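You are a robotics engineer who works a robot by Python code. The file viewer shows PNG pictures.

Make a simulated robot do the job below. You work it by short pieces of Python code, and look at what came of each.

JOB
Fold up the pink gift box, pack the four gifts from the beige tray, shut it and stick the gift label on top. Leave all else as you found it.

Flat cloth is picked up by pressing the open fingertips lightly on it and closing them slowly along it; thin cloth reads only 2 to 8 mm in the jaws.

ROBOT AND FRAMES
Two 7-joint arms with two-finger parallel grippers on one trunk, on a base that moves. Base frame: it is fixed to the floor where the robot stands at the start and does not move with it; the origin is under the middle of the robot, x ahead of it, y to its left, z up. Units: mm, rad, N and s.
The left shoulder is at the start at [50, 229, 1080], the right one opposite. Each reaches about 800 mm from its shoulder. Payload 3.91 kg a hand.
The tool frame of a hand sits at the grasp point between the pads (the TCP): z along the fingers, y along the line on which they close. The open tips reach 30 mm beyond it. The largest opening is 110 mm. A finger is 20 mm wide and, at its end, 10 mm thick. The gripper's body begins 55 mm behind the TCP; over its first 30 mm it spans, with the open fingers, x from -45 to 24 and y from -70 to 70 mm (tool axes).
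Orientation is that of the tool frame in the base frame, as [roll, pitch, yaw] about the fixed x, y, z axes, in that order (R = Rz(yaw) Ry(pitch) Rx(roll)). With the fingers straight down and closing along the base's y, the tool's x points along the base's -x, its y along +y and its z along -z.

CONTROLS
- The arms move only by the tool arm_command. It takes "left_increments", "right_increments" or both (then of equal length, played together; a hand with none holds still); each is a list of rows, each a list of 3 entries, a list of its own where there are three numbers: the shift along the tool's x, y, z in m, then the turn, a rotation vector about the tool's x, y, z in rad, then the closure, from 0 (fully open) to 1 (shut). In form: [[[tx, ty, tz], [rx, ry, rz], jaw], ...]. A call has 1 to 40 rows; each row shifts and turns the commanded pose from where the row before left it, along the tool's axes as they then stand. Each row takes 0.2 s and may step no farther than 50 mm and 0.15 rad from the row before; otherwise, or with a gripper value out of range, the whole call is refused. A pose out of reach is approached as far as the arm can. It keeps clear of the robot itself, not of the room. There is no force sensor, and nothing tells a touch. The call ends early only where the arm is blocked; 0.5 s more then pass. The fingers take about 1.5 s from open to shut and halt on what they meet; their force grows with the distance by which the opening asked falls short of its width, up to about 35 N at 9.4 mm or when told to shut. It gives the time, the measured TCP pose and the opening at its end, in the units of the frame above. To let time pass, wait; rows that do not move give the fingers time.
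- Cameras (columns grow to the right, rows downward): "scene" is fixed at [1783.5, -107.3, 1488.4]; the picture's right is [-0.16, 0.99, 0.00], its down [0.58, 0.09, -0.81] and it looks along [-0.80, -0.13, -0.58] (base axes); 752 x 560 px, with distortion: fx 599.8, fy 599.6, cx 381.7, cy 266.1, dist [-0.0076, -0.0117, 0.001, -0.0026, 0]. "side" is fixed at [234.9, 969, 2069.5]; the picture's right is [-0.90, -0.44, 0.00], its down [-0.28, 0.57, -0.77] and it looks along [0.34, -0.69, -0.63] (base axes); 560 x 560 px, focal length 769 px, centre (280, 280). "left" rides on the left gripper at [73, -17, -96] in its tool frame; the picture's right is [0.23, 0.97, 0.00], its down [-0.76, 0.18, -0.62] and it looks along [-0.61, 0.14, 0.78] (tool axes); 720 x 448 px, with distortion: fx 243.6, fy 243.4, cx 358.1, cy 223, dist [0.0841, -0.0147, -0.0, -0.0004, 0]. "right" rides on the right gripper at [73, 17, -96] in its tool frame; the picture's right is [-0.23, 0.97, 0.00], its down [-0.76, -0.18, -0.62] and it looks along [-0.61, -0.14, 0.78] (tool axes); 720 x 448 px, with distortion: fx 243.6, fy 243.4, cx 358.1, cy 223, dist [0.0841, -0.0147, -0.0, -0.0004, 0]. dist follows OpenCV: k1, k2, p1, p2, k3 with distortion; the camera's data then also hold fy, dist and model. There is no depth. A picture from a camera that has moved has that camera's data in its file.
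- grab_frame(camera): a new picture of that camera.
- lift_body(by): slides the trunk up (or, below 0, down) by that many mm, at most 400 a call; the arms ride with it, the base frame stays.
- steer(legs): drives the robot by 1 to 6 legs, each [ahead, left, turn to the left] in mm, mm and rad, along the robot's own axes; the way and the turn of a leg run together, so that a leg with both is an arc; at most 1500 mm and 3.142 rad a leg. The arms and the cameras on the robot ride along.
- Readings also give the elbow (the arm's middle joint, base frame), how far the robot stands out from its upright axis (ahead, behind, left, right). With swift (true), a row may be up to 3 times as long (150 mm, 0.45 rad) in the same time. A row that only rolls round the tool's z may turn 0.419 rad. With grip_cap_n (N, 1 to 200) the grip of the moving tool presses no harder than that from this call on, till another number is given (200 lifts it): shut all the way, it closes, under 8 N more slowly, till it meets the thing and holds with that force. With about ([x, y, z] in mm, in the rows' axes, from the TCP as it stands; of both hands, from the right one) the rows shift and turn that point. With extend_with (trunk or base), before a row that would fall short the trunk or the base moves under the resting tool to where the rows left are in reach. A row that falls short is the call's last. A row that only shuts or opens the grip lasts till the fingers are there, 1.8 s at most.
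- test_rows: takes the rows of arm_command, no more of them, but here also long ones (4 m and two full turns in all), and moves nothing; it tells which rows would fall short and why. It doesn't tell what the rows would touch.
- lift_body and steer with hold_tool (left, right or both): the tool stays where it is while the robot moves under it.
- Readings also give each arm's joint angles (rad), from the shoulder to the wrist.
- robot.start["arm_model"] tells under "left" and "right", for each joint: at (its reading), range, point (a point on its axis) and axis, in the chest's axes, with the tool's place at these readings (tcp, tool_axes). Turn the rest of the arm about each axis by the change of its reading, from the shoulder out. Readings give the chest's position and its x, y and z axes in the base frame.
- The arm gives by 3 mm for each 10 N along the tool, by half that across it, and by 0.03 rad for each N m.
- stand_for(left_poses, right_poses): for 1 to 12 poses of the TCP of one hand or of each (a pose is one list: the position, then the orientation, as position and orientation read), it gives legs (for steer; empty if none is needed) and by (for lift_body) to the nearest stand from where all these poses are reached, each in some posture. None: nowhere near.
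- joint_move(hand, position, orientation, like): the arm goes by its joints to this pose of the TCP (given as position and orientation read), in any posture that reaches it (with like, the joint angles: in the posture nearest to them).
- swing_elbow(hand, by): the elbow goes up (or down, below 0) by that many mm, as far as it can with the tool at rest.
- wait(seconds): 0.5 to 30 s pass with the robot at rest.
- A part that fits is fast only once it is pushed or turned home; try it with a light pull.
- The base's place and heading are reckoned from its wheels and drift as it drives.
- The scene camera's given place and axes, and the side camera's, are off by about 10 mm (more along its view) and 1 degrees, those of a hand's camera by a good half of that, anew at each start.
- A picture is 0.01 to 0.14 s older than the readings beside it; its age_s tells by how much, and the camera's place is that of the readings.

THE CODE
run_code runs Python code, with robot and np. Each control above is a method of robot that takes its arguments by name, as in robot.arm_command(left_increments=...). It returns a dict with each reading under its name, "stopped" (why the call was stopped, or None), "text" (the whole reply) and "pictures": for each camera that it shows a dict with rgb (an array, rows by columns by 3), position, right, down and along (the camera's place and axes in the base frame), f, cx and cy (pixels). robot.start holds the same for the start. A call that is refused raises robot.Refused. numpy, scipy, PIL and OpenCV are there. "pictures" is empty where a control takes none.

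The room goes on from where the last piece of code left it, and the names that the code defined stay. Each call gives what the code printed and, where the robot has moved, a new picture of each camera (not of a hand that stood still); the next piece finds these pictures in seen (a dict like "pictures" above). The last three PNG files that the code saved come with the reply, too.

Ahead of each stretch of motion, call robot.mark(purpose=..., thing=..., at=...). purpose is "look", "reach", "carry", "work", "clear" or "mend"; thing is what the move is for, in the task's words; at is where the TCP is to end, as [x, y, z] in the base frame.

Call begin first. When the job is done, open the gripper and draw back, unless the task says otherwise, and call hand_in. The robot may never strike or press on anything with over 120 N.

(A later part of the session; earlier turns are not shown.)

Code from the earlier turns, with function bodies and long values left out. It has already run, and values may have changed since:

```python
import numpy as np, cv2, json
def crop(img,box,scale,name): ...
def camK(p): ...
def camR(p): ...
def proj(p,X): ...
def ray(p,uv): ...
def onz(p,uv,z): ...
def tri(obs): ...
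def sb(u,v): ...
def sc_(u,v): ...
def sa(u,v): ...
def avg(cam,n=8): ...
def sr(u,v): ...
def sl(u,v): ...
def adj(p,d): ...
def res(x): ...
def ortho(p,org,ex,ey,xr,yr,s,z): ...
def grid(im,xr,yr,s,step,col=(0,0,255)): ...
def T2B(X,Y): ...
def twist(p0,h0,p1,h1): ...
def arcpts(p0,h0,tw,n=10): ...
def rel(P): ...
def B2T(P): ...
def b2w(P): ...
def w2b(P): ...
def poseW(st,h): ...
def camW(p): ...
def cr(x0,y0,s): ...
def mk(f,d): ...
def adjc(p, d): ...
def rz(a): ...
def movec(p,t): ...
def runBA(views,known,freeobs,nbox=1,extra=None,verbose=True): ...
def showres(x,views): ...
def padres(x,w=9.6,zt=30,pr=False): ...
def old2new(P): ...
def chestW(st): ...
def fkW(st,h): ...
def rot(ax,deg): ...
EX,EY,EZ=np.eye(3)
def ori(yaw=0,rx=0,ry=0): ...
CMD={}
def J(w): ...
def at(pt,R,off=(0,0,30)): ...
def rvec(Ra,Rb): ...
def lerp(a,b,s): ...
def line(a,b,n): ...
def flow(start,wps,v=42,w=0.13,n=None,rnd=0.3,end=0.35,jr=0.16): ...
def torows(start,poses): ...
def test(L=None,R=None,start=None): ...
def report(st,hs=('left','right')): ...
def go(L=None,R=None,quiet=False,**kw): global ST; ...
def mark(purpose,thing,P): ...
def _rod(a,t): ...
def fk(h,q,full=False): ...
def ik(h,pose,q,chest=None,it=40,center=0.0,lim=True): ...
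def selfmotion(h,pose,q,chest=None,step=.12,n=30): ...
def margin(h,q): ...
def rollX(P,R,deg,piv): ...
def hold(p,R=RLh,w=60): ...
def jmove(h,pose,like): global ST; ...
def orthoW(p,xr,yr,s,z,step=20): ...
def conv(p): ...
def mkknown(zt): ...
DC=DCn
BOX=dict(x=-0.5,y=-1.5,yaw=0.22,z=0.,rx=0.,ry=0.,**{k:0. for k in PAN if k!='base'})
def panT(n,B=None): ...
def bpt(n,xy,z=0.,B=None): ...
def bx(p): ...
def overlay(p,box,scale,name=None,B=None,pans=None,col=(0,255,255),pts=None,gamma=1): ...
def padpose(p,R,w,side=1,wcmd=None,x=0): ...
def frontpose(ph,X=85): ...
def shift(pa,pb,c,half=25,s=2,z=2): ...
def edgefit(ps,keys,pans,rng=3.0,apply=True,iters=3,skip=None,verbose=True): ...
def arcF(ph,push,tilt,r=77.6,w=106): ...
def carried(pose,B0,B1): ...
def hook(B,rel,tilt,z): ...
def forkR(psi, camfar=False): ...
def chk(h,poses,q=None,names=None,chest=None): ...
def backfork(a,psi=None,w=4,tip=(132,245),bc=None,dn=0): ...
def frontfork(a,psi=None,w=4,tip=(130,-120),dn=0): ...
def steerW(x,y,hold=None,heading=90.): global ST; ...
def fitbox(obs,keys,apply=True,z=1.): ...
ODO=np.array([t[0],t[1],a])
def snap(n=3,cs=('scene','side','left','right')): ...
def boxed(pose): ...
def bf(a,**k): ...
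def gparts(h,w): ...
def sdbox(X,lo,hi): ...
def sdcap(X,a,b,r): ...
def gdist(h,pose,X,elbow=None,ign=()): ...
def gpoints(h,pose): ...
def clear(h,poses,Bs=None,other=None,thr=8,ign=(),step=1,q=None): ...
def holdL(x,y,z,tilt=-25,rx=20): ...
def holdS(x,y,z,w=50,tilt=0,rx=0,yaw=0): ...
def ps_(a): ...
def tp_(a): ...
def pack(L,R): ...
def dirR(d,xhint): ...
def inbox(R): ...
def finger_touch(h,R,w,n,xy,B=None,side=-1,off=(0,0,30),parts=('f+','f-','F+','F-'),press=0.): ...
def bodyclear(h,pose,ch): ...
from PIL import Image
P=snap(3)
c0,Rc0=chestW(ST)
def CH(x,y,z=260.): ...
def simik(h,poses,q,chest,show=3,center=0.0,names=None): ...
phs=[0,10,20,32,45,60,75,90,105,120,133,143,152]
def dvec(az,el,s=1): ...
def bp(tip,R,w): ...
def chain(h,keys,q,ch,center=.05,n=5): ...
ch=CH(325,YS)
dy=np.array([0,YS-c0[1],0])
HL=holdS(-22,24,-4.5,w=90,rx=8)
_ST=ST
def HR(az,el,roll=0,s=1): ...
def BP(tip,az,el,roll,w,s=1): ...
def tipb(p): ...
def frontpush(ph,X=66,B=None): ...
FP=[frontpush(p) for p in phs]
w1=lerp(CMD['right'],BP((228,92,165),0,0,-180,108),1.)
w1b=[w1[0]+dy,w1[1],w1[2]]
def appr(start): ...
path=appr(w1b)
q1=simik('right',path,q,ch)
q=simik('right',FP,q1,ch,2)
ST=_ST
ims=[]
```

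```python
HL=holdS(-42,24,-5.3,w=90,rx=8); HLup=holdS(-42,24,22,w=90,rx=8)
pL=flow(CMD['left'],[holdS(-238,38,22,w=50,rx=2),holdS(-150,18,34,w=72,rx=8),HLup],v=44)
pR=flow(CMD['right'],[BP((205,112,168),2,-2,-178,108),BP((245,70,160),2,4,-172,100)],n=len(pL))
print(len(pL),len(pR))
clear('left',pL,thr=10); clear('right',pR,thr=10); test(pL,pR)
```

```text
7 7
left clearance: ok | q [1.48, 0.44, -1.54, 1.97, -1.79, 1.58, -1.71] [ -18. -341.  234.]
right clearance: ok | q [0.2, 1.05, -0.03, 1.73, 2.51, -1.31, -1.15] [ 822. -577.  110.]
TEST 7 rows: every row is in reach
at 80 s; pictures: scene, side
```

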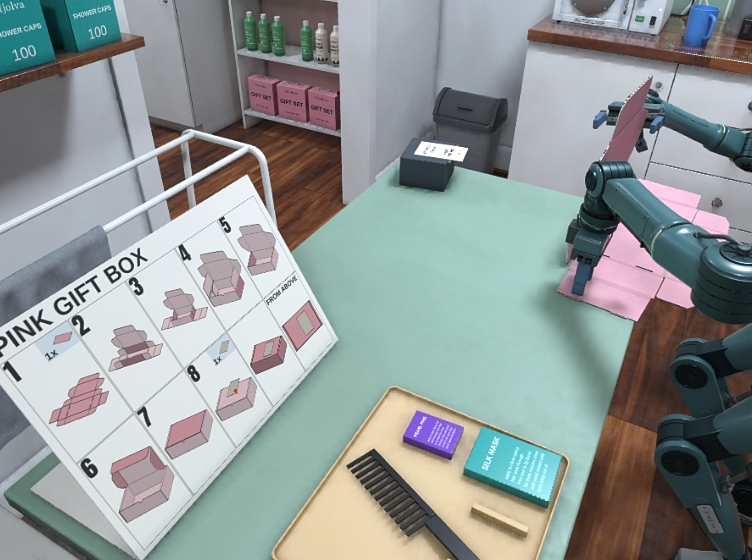

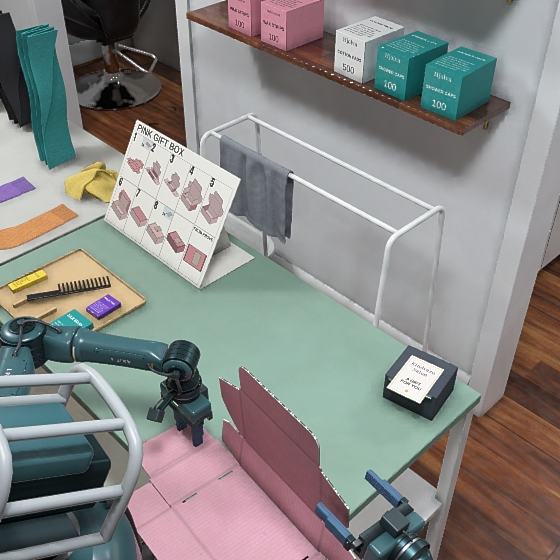

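```python
mark('reach','pink gift box: hold its base, make room for the front wall',HLup[0])
go(pL,pR)
steerW(325,-848,hold='left'); report(ST)
```

```text
NOTE [] {"left joints allow a turn about the tool's z of": [1.222, -4.887], "right joints allow a turn about the tool's z of": [4.363, -2.269]}
left tcp [ 283.2 -279.6   53. ] err [-0.3  2.   0.6] fk-err [-0.1  1.4  0.5] rot [ 0.1 -0.2  0.1] w 92.3 q [1.46, 0.44, -1.52, 1.97, -1.8, 1.59, -1.71] elb [ -18. -338.  233.]
right tcp [ 604.1 -260.4  162.1] err [ 0.6  1.2 -0.7] fk-err [0.4 0.8 0.2] rot [-0.2 -0.   0.2] w 100.0 q [0.19, 1.04, -0.02, 1.73, 2.5, -1.32, -1.14] elb [ 816. -574.  108.]
t 82.6 chest [ 324.  -677.2  260.8] stopped None
[-170.78898445674, -0.8045641413457943, -0.0020348787899280296] chest axes: [[-0.3275, -0.9449, 0.0], [0.9449, -0.3275, 0.0], [0.0, 0.0, 1.0]] None
left ride [ 284.3 -449.6   51.5] read [ 283.8 -277.3   53.1] fk [ 283.3 -277.4   52.1]
right ride [ 604.5 -430.5  161.9] read [ 605.3 -428.9  163.5] fk [ 604.9 -429.7  162.1]
chest [ 323.7 -845.3  259.9] 89.95353728963624
left tcp [ 283.8 -277.3   53.1] err [0.2 0.  0.5] fk-err [-0.2 -0.  -0.5] rot [-0.  0.  0.] w 89.7 q [1.49, 0.23, -1.51, 1.21, -1.77, 1.49, -2.26] elb [  43. -488.  235.]
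right tcp [ 605.3 -428.9  163.5] err [0.2 0.4 0.7] fk-err [-0.2 -0.4 -0.7] rot [-0.  -0.  -0.1] w 100.0 q [0.19, 1.04, -0.02, 1.73, 2.5, -1.32, -1.14] elb [ 824. -743.  111.]
t 86.9 chest [ 323.7 -845.3  259.9] stopped None
at 87 s; pictures: scene, right, left, side
```

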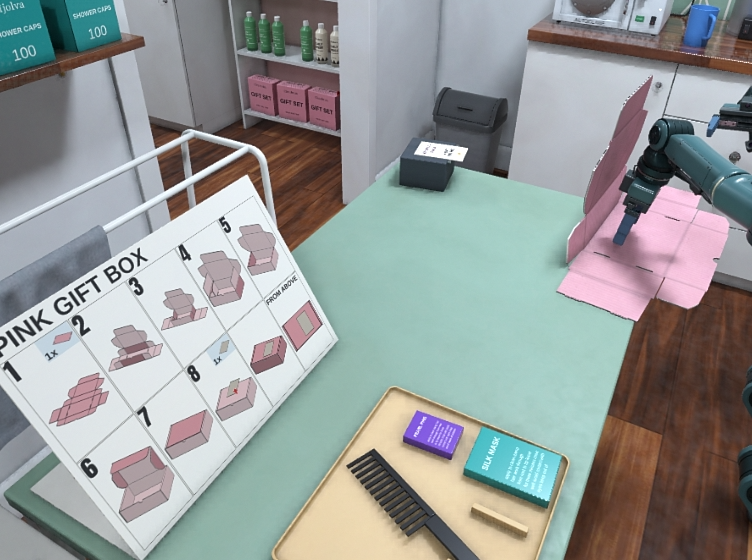

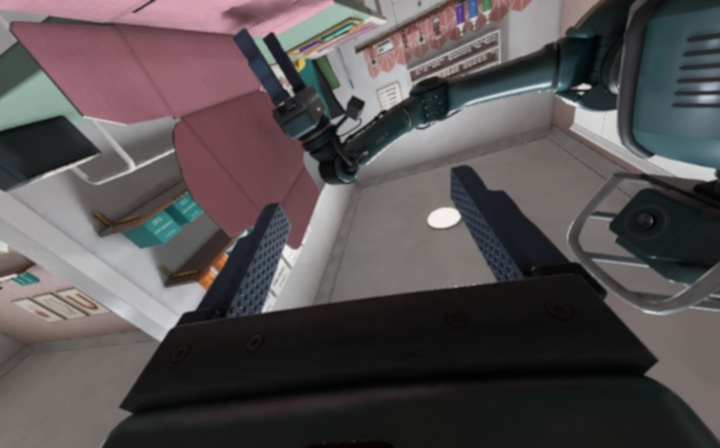

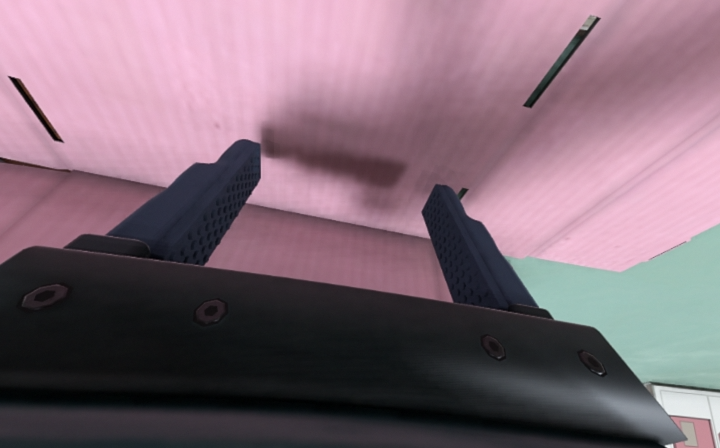

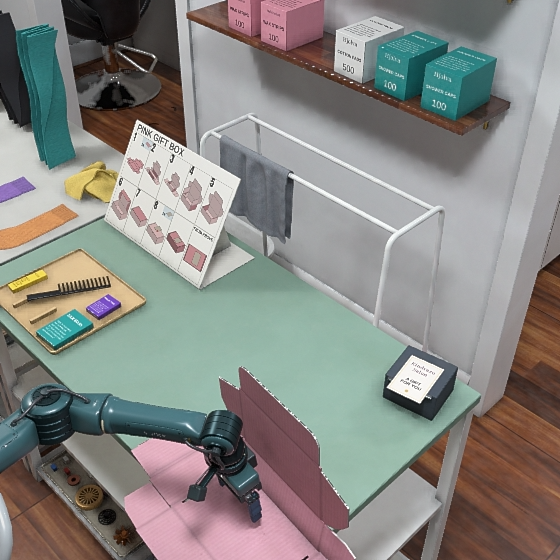

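```python
P=snap(3)
def slots(B=None): return np.array([bpt('base',(sx*116.6,sy*y),1.1,B) for sx in(1,-1) for sy in (1,-1) for y in (26.5,57)])
overlay(P['left'],(0,0,720,300),2,'a.png',pts=slots())
overlay(P['right'],(0,0,400,280),3.5,'b.png')
overlay(P['scene'],(540,60,752,340),4,'c.png',pts=slots())
```

```text
at 87 s; pictures: a.png, b.png, c.png
```

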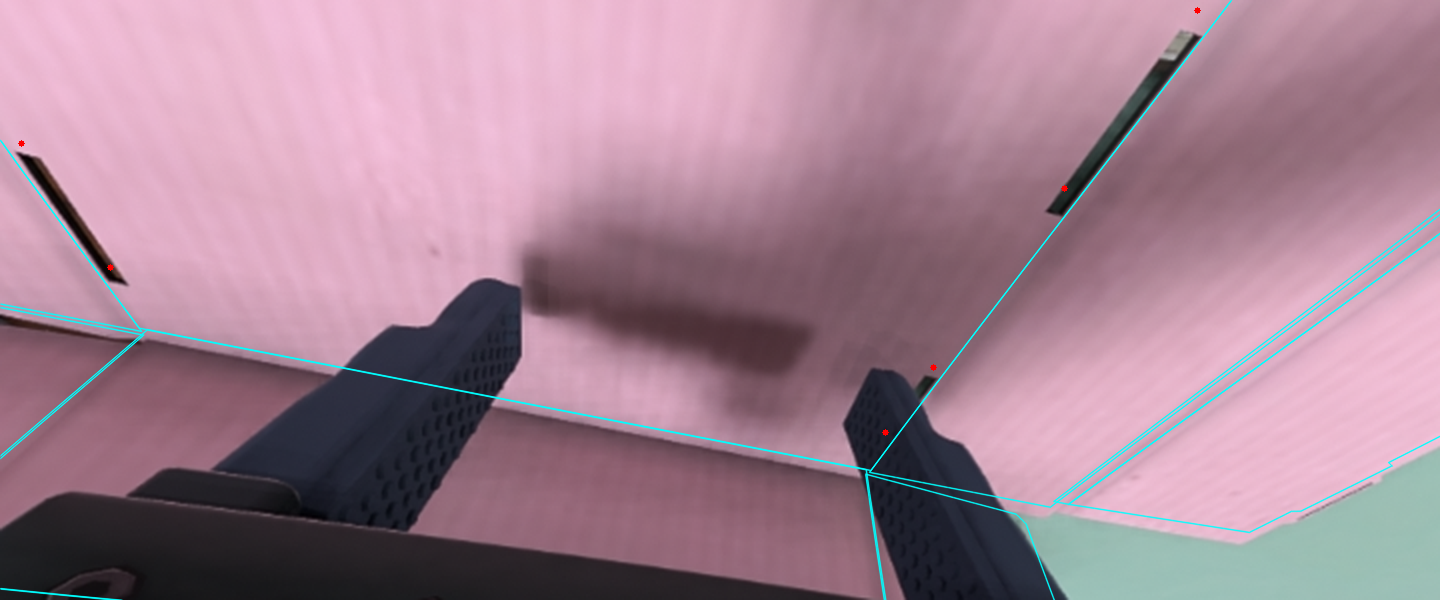

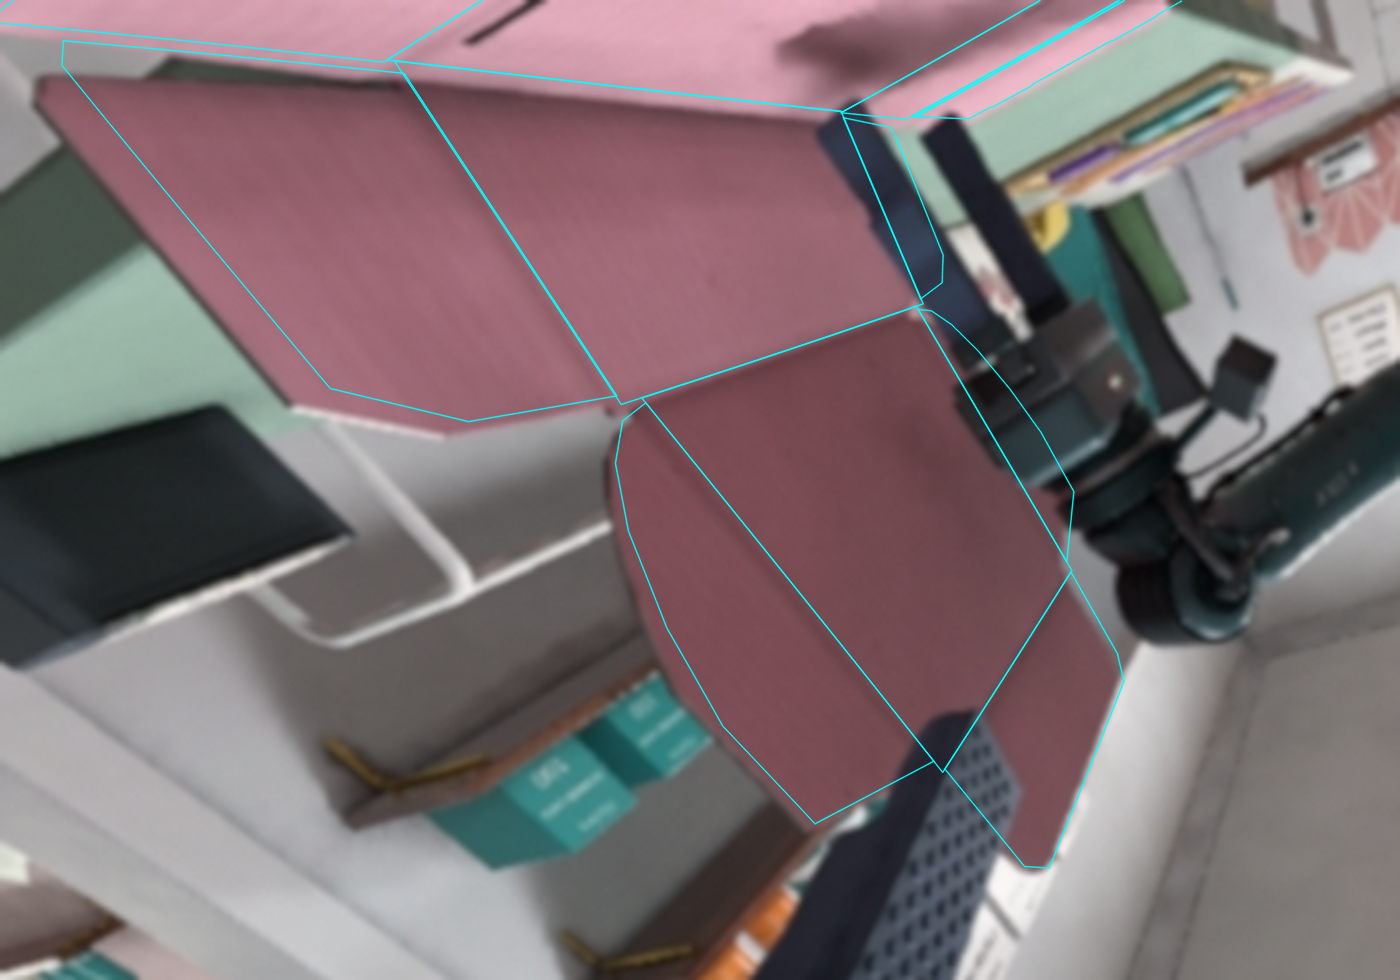

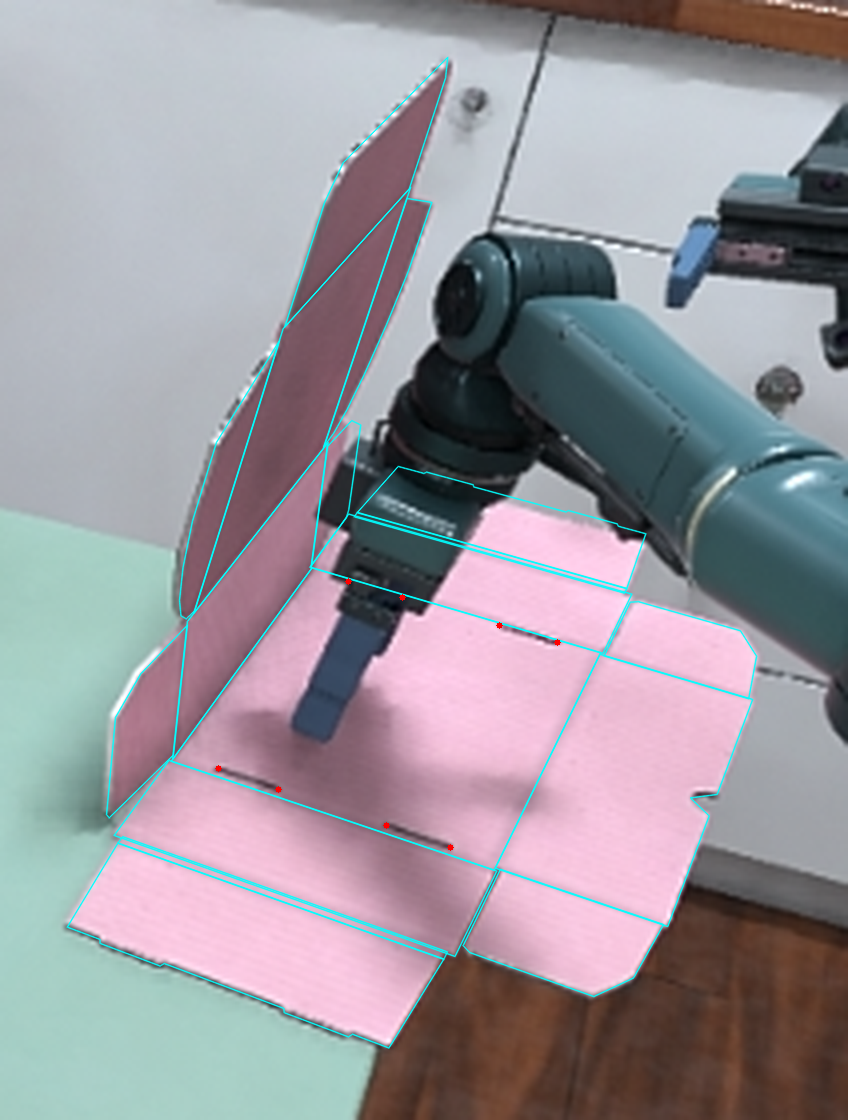

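```python
def U(x0,y0,s): return lambda x,y: np.array([x0+x/s-.5,y0+y/s-.5])
ul=U(0,0,2); ur=U(0,0,3.5)
obsL=[(P['left'],'base',(116.6,-57),ul(30,155)),(P['left'],'base',(116.6,-26.5),ul(119,283)),(P['left'],'base',(-116.6,-57),ul(1190,33)),(P['left'],'base',(-116.6,-26.5),ul(1055,213)),(P['left'],'base',(-116.6,26.5),ul(930,377)),(P['left'],'iL',(-283.9,72.6),ul(1242,544))]
obsR=[(P['right'],'eBR',(194.5,138.9),ur(293,405)),(P['right'],'eBR',(170,151),ur(445,435)),(P['right'],'eBR',(191,81.3),ur(46,78)),(P['right'],'base',(116.6,57),ur(467,42))]
B0=dict(BOX)
fitbox(obsL,['x','y','yaw'],apply=False); fitbox(obsL,['x','y','yaw','z'],apply=False); fitbox(obsR,['x','y'],apply=False); fitbox(obsR,['x','y','z'],apply=False); fitbox(obsL+obsR,['x','y','yaw'],apply=False)
print(ODO)
```

```text
{'x': 322.8, 'y': -303.8, 'yaw': -6.0} res [0.3, -164.3, -151.4, -242.0, -1.0, -0.1, 1.7, -5.2, -0.7, -1.5, -2.5, -1.7]
{'x': 339.9, 'y': -286.5, 'yaw': 3.5, 'z': 38.8} res [0.2, -3.5, -243.8, -86.2, 0.3, -1.0, -4.4, 23.3, -2.3, 38.9, 79.3, 25.9]
{'x': 320.9, 'y': -291.5} res [3.9, -0.2, -0.1, -0.1, -0.1, -1.5, -5.6, 3.2]
{'x': 321.7, 'y': -292.5, 'z': -0.0} res [4.1, 0.1, 0.2, 0.1, -0.2, -1.6, -5.3, 3.1]
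{'x': 325.3, 'y': -303.6, 'yaw': -5.5} res [0.1, -156.7, -156.5, -238.0, -6.1, -4.3, -2.3, -7.8, -3.4, -2.9, -1.9, -3.4, 8.4, -4.3, 5.0, -3.4, 1.6, -11.1, -0.6, -4.0]
[-2.9 -2.3  0. ]
at 87 s; pictures: none, as the robot has not moved
```

```python
obsL[0]=(P['left'],'base',(116.6,26.5),ul(30,155)); obsL[1]=(P['left'],'base',(116.6,57),ul(119,283))
fitbox(obsL,['x','y','yaw'],apply=False); fitbox(obsL,['x','y','yaw','z'],apply=False); fitbox(obsR,['x','y','eBR'],apply=False); fitbox(obsL+obsR,['x','y','yaw','eBR'],apply=False)
fitbox(obsL+obsR,['x','y','yaw','eBR','B','z'],apply=False)
print(P['right']['position'],DC)
```

```text
{'x': 322.7, 'y': -302.4, 'yaw': -5.5} res [1.9, -0.1, -0.1, -3.9, -2.6, 1.0, 1.1, -4.4, -0.4, -1.0, -0.1, -2.3]
{'x': 322.5, 'y': -302.2, 'yaw': -5.6, 'z': 0.8} res [0.2, 0.9, -1.3, -2.8, -0.9, 2.4, 2.2, -3.0, 0.2, 0.4, 0.6, -0.9]
{'x': 318.0, 'y': -295.6, 'eBR': -7.6} res [1.2, -0.2, -0.2, -0.9, -1.5, 0.0, 0.4, 1.3]
{'x': 322.8, 'y': -302.2, 'yaw': -5.5, 'eBR': -7.7} res [2.2, 0.5, 0.2, -3.5, -3.0, 0.9, 0.9, -4.4, -0.5, -1.0, 0.1, -2.4, 0.1, -1.6, -0.0, -1.9, -5.3, -5.2, 0.7, -2.9]
{'x': 322.8, 'y': -301.9, 'yaw': -5.4, 'eBR': -5.7, 'B': 80.6, 'z': 1.3} res [0.1, 3.0, -1.3, -1.1, -1.0, 2.4, 2.0, -2.6, 0.2, 0.9, 1.7, -0.7, 1.0, 0.3, -0.5, 0.1, -1.0, -3.3, 2.1, -0.2]
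[ 703.1 -471.    94.3] {'scene': array([ 9.9, -0.8, -0.5,  0. ,  0. , -0. ]), 'side': array([11.5, -8.2,  4.9, -0. , -0. , -0. ]), 'left': array([ 3.8,  1.2, 11.6, -0. ,  0. , -0. ]), 'right': array([-1.4, -4.1, -4.3,  0. , -0. , -0. ])}
at 87 s; pictures: none, as the robot has not moved
```

```python
ODO=ODO+np.array([-0.8,2.8,0]); BOX.update(x=322.7,y=-302.4,yaw=-5.4)
P=snap(4)
overlay(P['side'],(120,350,400,560),5,'a.png',pts=slots())
overlay(P['scene'],(550,60,700,340),5,'b.png',pts=slots())
Image.fromarray(P['side']['rgb']).crop((120,350,400,560)).resize((1400,1050),Image.LANCZOS).save('c.png')
```

```text
at 87 s; pictures: a.png, b.png, c.png
```

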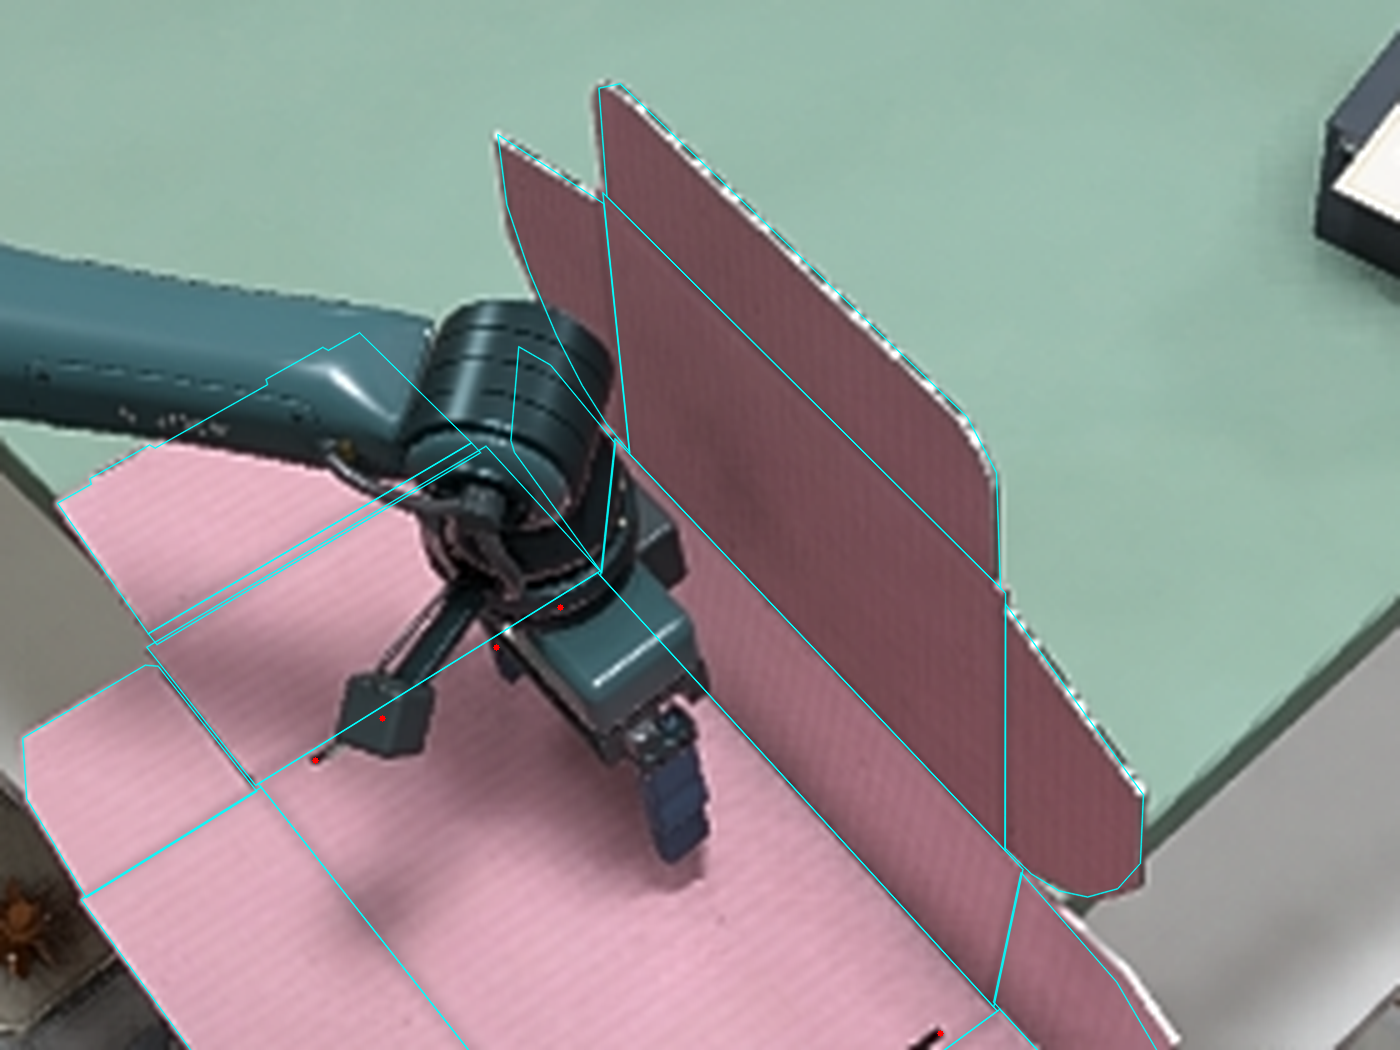

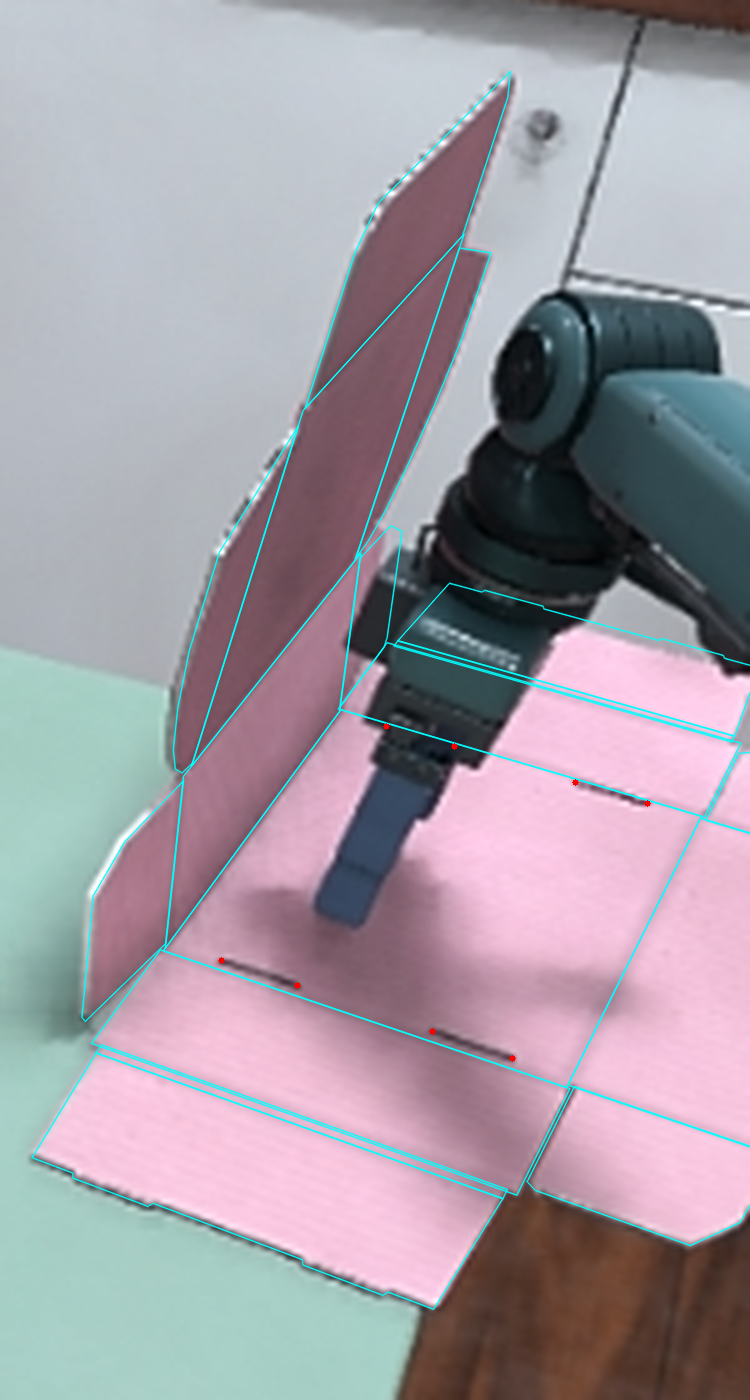

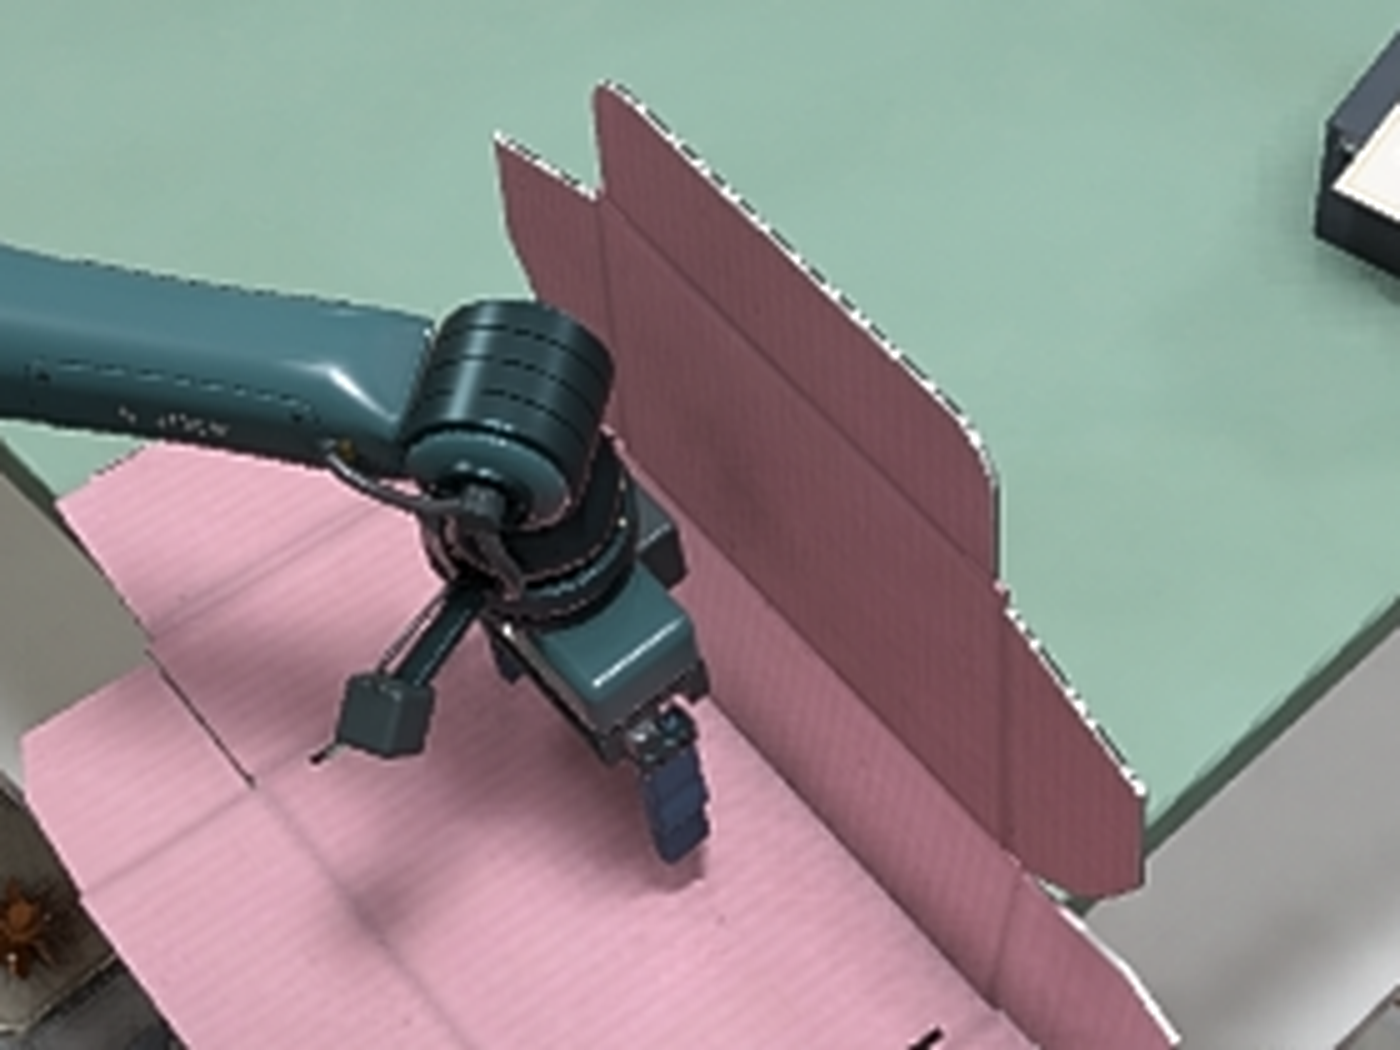

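```python
BOX['eBR']=-6.
def frontpush(ph,X=52,B=None):
    az=np.interp(ph,[0,60,155],[40,36,36]); el=np.interp(ph,[0,50,90,155],[32,36,42,50])
    R=inbox(HR(az,el,-80)); return finger_touch('right',R,0,'F',(X,-79-np.interp(ph,[0,40,90,155],[59,56,57,60])),dict(B or BOX,F=ph))
phs=[0,10,21,33,46,60,75,90,105,119,132,142,150,155]
FP=[frontpush(p) for p in phs]
for p,f in zip(phs,FP): print(p,tipb(f).round(),end='; ')
HL=holdS(-42,24,-5.3,w=90,rx=8)
pR=flow(CMD['right'],[BP((175,-160,65),10,30,-140,50),BP((100,-190,-5),28,38,-105,0),BP((72,-180,-54),38,33,-84,0),[FP[0][0]+[0,0,-7],FP[0][1],1.]],v=46,w=.14,end=.7)
pL=flow(CMD['left'],[holdS(-42,24,5,w=90,rx=8),HL],v=10,n=6)
print(len(pR),len(pL))
q1=clear('right',pR,other=[HL],thr=9)
clear('right',FP,Bs=[{'F':p} for p in phs],other=[HL],ign={'F':('f+','f-','F+','F-')},thr=10,q=q1)
clear('left',[HL]*len(phs),Bs=[{'F':p} for p in phs],ign={'base':('f+','f-','F+','F-')},thr=12,step=13)
simik('right',pR+FP,ST['right_joint angles'],chestW(ST))
t=robot.test_rows(right_increments=torows(CMD['right'],pR+FP)); print(t['text'])
```

```text
0 [  52. -138.  -47.]; 10 [  52. -143.  -29.]; 21 [  52. -144.  -10.]; 33 [  52. -141.    8.]; 46 [  52. -134.   25.]; 60 [  52. -123.   40.]; 75 [  52. -108.   51.]; 90 [ 52. -93.  57.]; 105 [ 52. -76.  59.]; 119 [ 52. -59.  56.]; 132 [ 52. -45.  49.]; 142 [ 52. -37.  43.]; 150 [ 52. -31.  37.]; 155 [ 52. -28.  33.]; 17 6
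right clearance: 16: F/rail:3 eFR/motor:1 | q [0.0, 0.54, -0.62, 2.25, 0.39, -0.87, 1.82] [ 703. -778.  -11.]
right clearance: 0: F/rail:6 eFR/motor:5 | q [0.67, 0.41, -0.61, 1.94, 0.81, -1.48, 1.77] [ 665. -603.   43.]
left clearance: 0: table:-5; 13: table:-5 | q [1.45, 0.23, -1.53, 1.2, -1.79, 1.45, -2.26] [  44. -491.  224.]
  0 [0.14, 1.07, -0.01, 1.79, 2.48, -1.25, -1.08] e 0 m 0.38 elb [ 825. -755.  115.] body 268
  3 [-0.02, 1.28, -0.1, 2.1, 2.31, -0.87, -0.68] e 0 m 0.42 elb [ 849. -778.  169.] body 220
  6 [0.2, 1.34, -0.47, 2.3, 1.86, -0.64, 0.05] e 0 m 0.21 elb [ 852. -762.  184.] body 140
  9 [0.24, 1.19, -0.65, 2.43, 1.12, -0.65, 1.01] e 0 m 0.08 elb [ 836. -750.  140.] body 90
  12 [0.09, 0.9, -0.65, 2.45, 0.65, -0.86, 1.55] e 0 m 0.06 elb [ 789. -762.   61.] body 72
  15 [-0.07, 0.63, -0.61, 2.33, 0.39, -0.84, 1.8] e 0 m 0.18 elb [ 727. -797.    3.] body 85
  18 [0.04, 0.55, -0.61, 2.32, 0.42, -0.98, 1.85] e 0 m 0.19 elb [ 705. -767.  -10.] body 110
  21 [0.24, 0.53, -0.58, 2.38, 0.58, -1.22, 1.88] e 0 m 0.13 elb [ 701. -715.   -1.] body 113
  24 [0.51, 0.47, -0.57, 2.25, 0.76, -1.44, 1.88] e 0 m 0.27 elb [ 684. -644.   23.] body 149
  27 [0.64, 0.43, -0.59, 2.03, 0.81, -1.48, 1.81] e 0 m 0.48 elb [ 671. -611.   39.] body 203
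  30 [0.67, 0.41, -0.61, 1.94, 0.81, -1.48, 1.77] e 0 m 0.53 elb [ 665. -603.   43.] body 226
every row is in reach
at 87 s; pictures: scene, side
```

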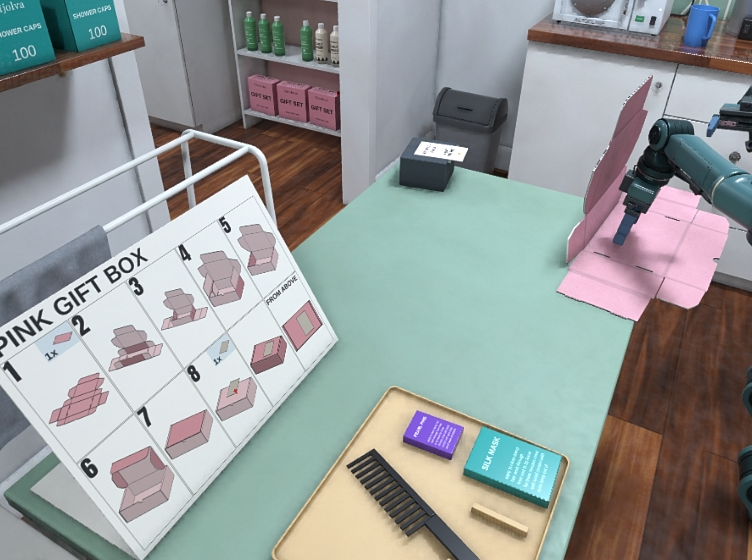

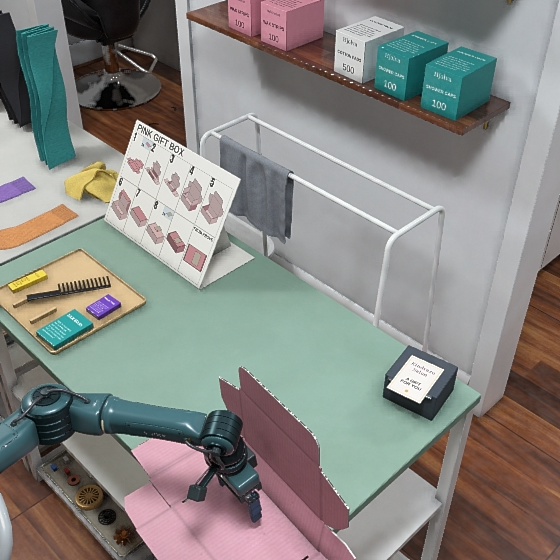

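```python
def frontpush(ph,X=52,B=None):
    az=np.interp(ph,[0,60,155],[47,39,36]); el=np.interp(ph,[0,50,90,155],[31,36,42,50])
    R=inbox(HR(az,el,-80)); return finger_touch('right',R,0,'F',(X,-79-np.interp(ph,[0,40,90,155],[59,56,57,60])),dict(B or BOX,F=ph))
FP=[frontpush(p) for p in phs]
pR=flow(CMD['right'],[BP((175,-160,65),10,30,-140,50),BP((100,-190,-5),30,38,-105,0),BP((70,-180,-52),43,33,-84,0),[FP[0][0]+[0,0,-7],FP[0][1],1.]],v=46,w=.14,end=.7)
q1=clear('right',pR,other=[HL],thr=7)
clear('right',FP,Bs=[{'F':p} for p in phs],other=[HL],ign={'F':('f+','f-','F+','F-')},thr=8,q=q1)
rel_=[frontpush(p) for p in (146,130,112,95,80,70)]
t=robot.test_rows(right_increments=torows(CMD['right'],pR+FP)); print(t['text'])
assert 'every row is in reach' in t['text']
mark('work','pink gift box: fold the front wall up',FP[-1][0])
go(pL,pR+FP)
Pd=snap(1,('scene','side','left'))
ST=robot.wait(seconds=2.3); print(ST['time'])
go(None,rel_)
P=snap(3)
overlay(Pd['scene'],(560,130,752,340),5,'a.png',B=dict(BOX,F=152),pans=['F','eFL','eFR','base','iL'])
overlay(P['scene'],(560,130,752,340),5,'b.png',B=dict(BOX,F=85),pans=['F','eFL','eFR','base','iL'])
```

```text
right clearance: 17: F/F+:5 | q [-0.07, 0.44, -0.6, 2.29, 0.2, -0.92, 1.91] [ 676. -800.  -25.]
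right clearance: ok | q [0.64, 0.36, -0.56, 1.94, 0.78, -1.51, 1.73] [ 653. -607.   34.]
every row is in reach
NOTE [] {"left joints allow a turn about the tool's z of": [0.698, -5.411], "right joints allow a turn about the tool's z of": [1.745, -5.236]}
left tcp [ 283.1 -277.6   33.3] err [0.4 1.1 8.2] fk-err [-0.6  0.1  8.9] rot [0.5 0.  0.4] w 89.7 q [1.46, 0.23, -1.52, 1.2, -1.79, 1.46, -2.25] elb [  45. -488.  230.]
right tcp [ 384.8 -352.4   64. ] err [-1.4 -4.2  7.2] fk-err [-1.2 -5.1  8.7] rot [0.2 0.2 0.4] w 0.1 q [0.62, 0.33, -0.52, 1.96, 0.76, -1.55, 1.71] elb [ 642. -608.   27.]
t 93.7 chest [ 323.9 -847.1  262.3] stopped None
96.2
NOTE [] {"right joints allow a turn about the tool's z of": [1.396, -6.283]}
right tcp [ 382.5 -436.5   65.7] err [ 1.9 -0.6 -1.8] fk-err [ 1.  -0.2 -1.6] rot [ 0.  -0.1  0.1] w 0.1 q [0.33, 0.41, -0.51, 2.34, 0.61, -1.43, 1.85] elb [ 667. -686.   -5.]
t 98.0 chest [ 323.8 -844.8  260.4] stopped None
at 98 s; pictures: scene, right, left, side, a.png, b.png
```

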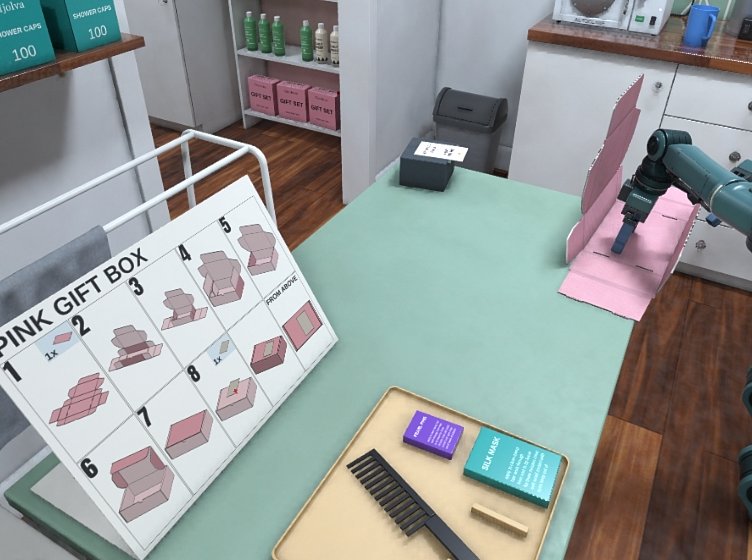

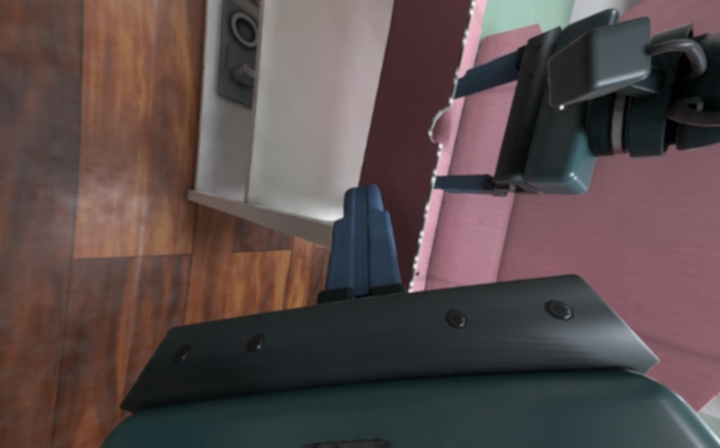

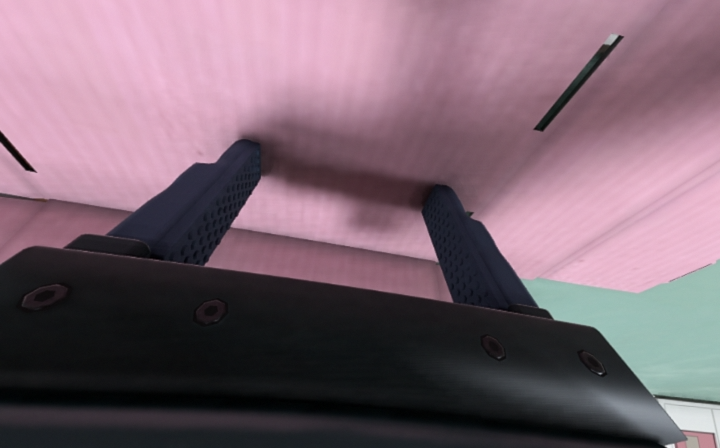

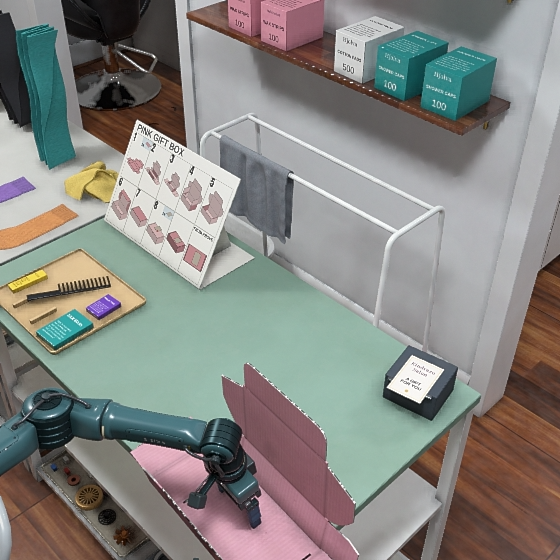

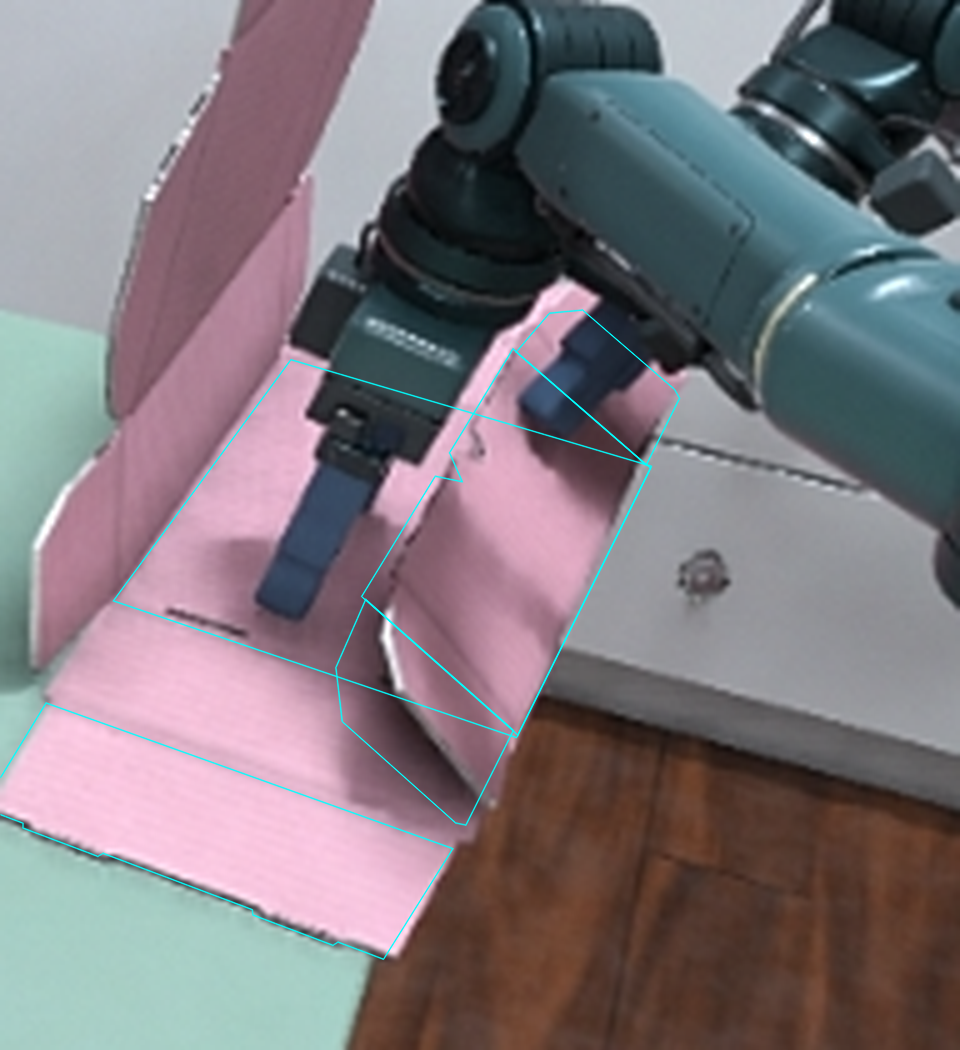

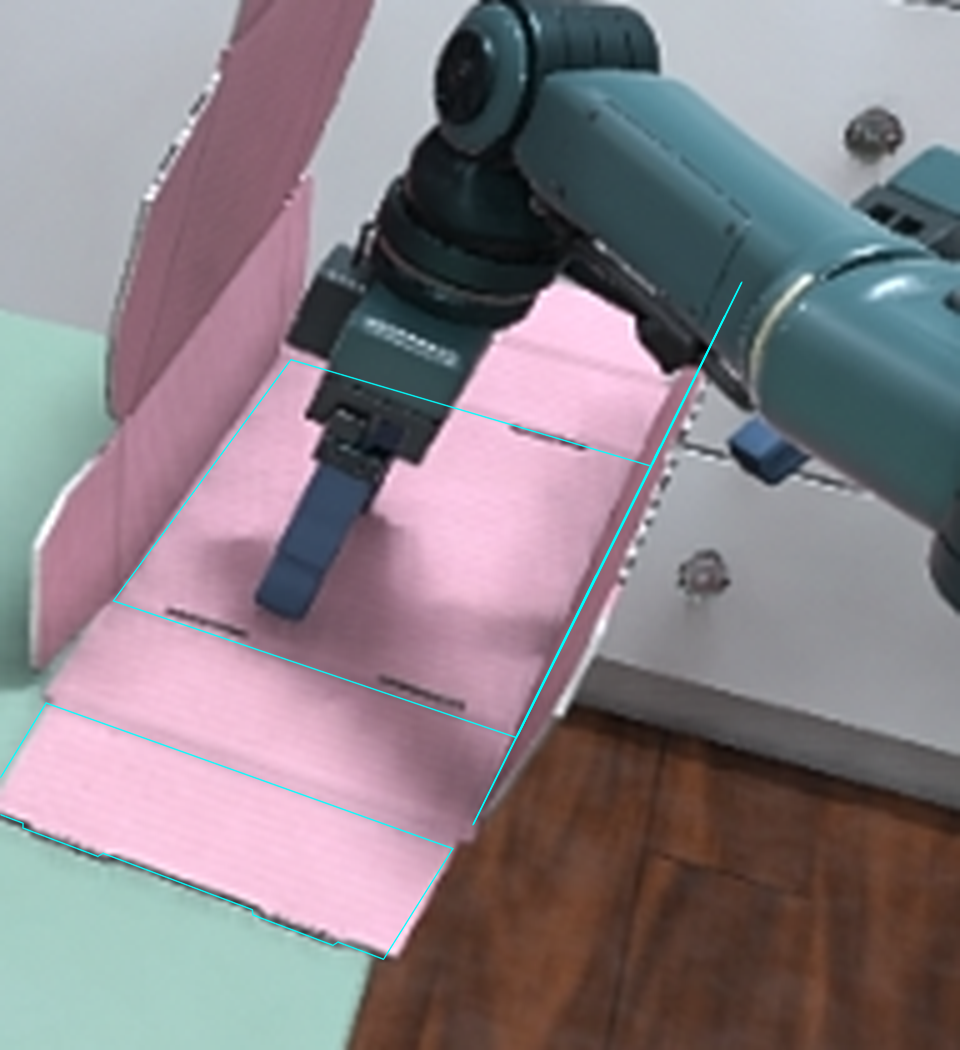

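```python
BOX.update(F=78,eFL=-8,eFR=-8)
edgefit([P['scene'],P['side'],P['left']],['x','y','yaw'],['iL','oL'],rng=4)
overlay(P['side'],(120,350,400,560),5,'a.png',pts=slots())
overlay(P['scene'],(550,60,752,340),4,'b.png',pts=slots())
overlay(P['right'],(300,0,720,330),3,'c.png',pans=['F','eFL','eFR','base','B'])
```

```text
{'x': 321.89, 'y': -293.37, 'yaw': -3.25} 52 rms 0.88
at 98 s; pictures: a.png, b.png, c.png
```

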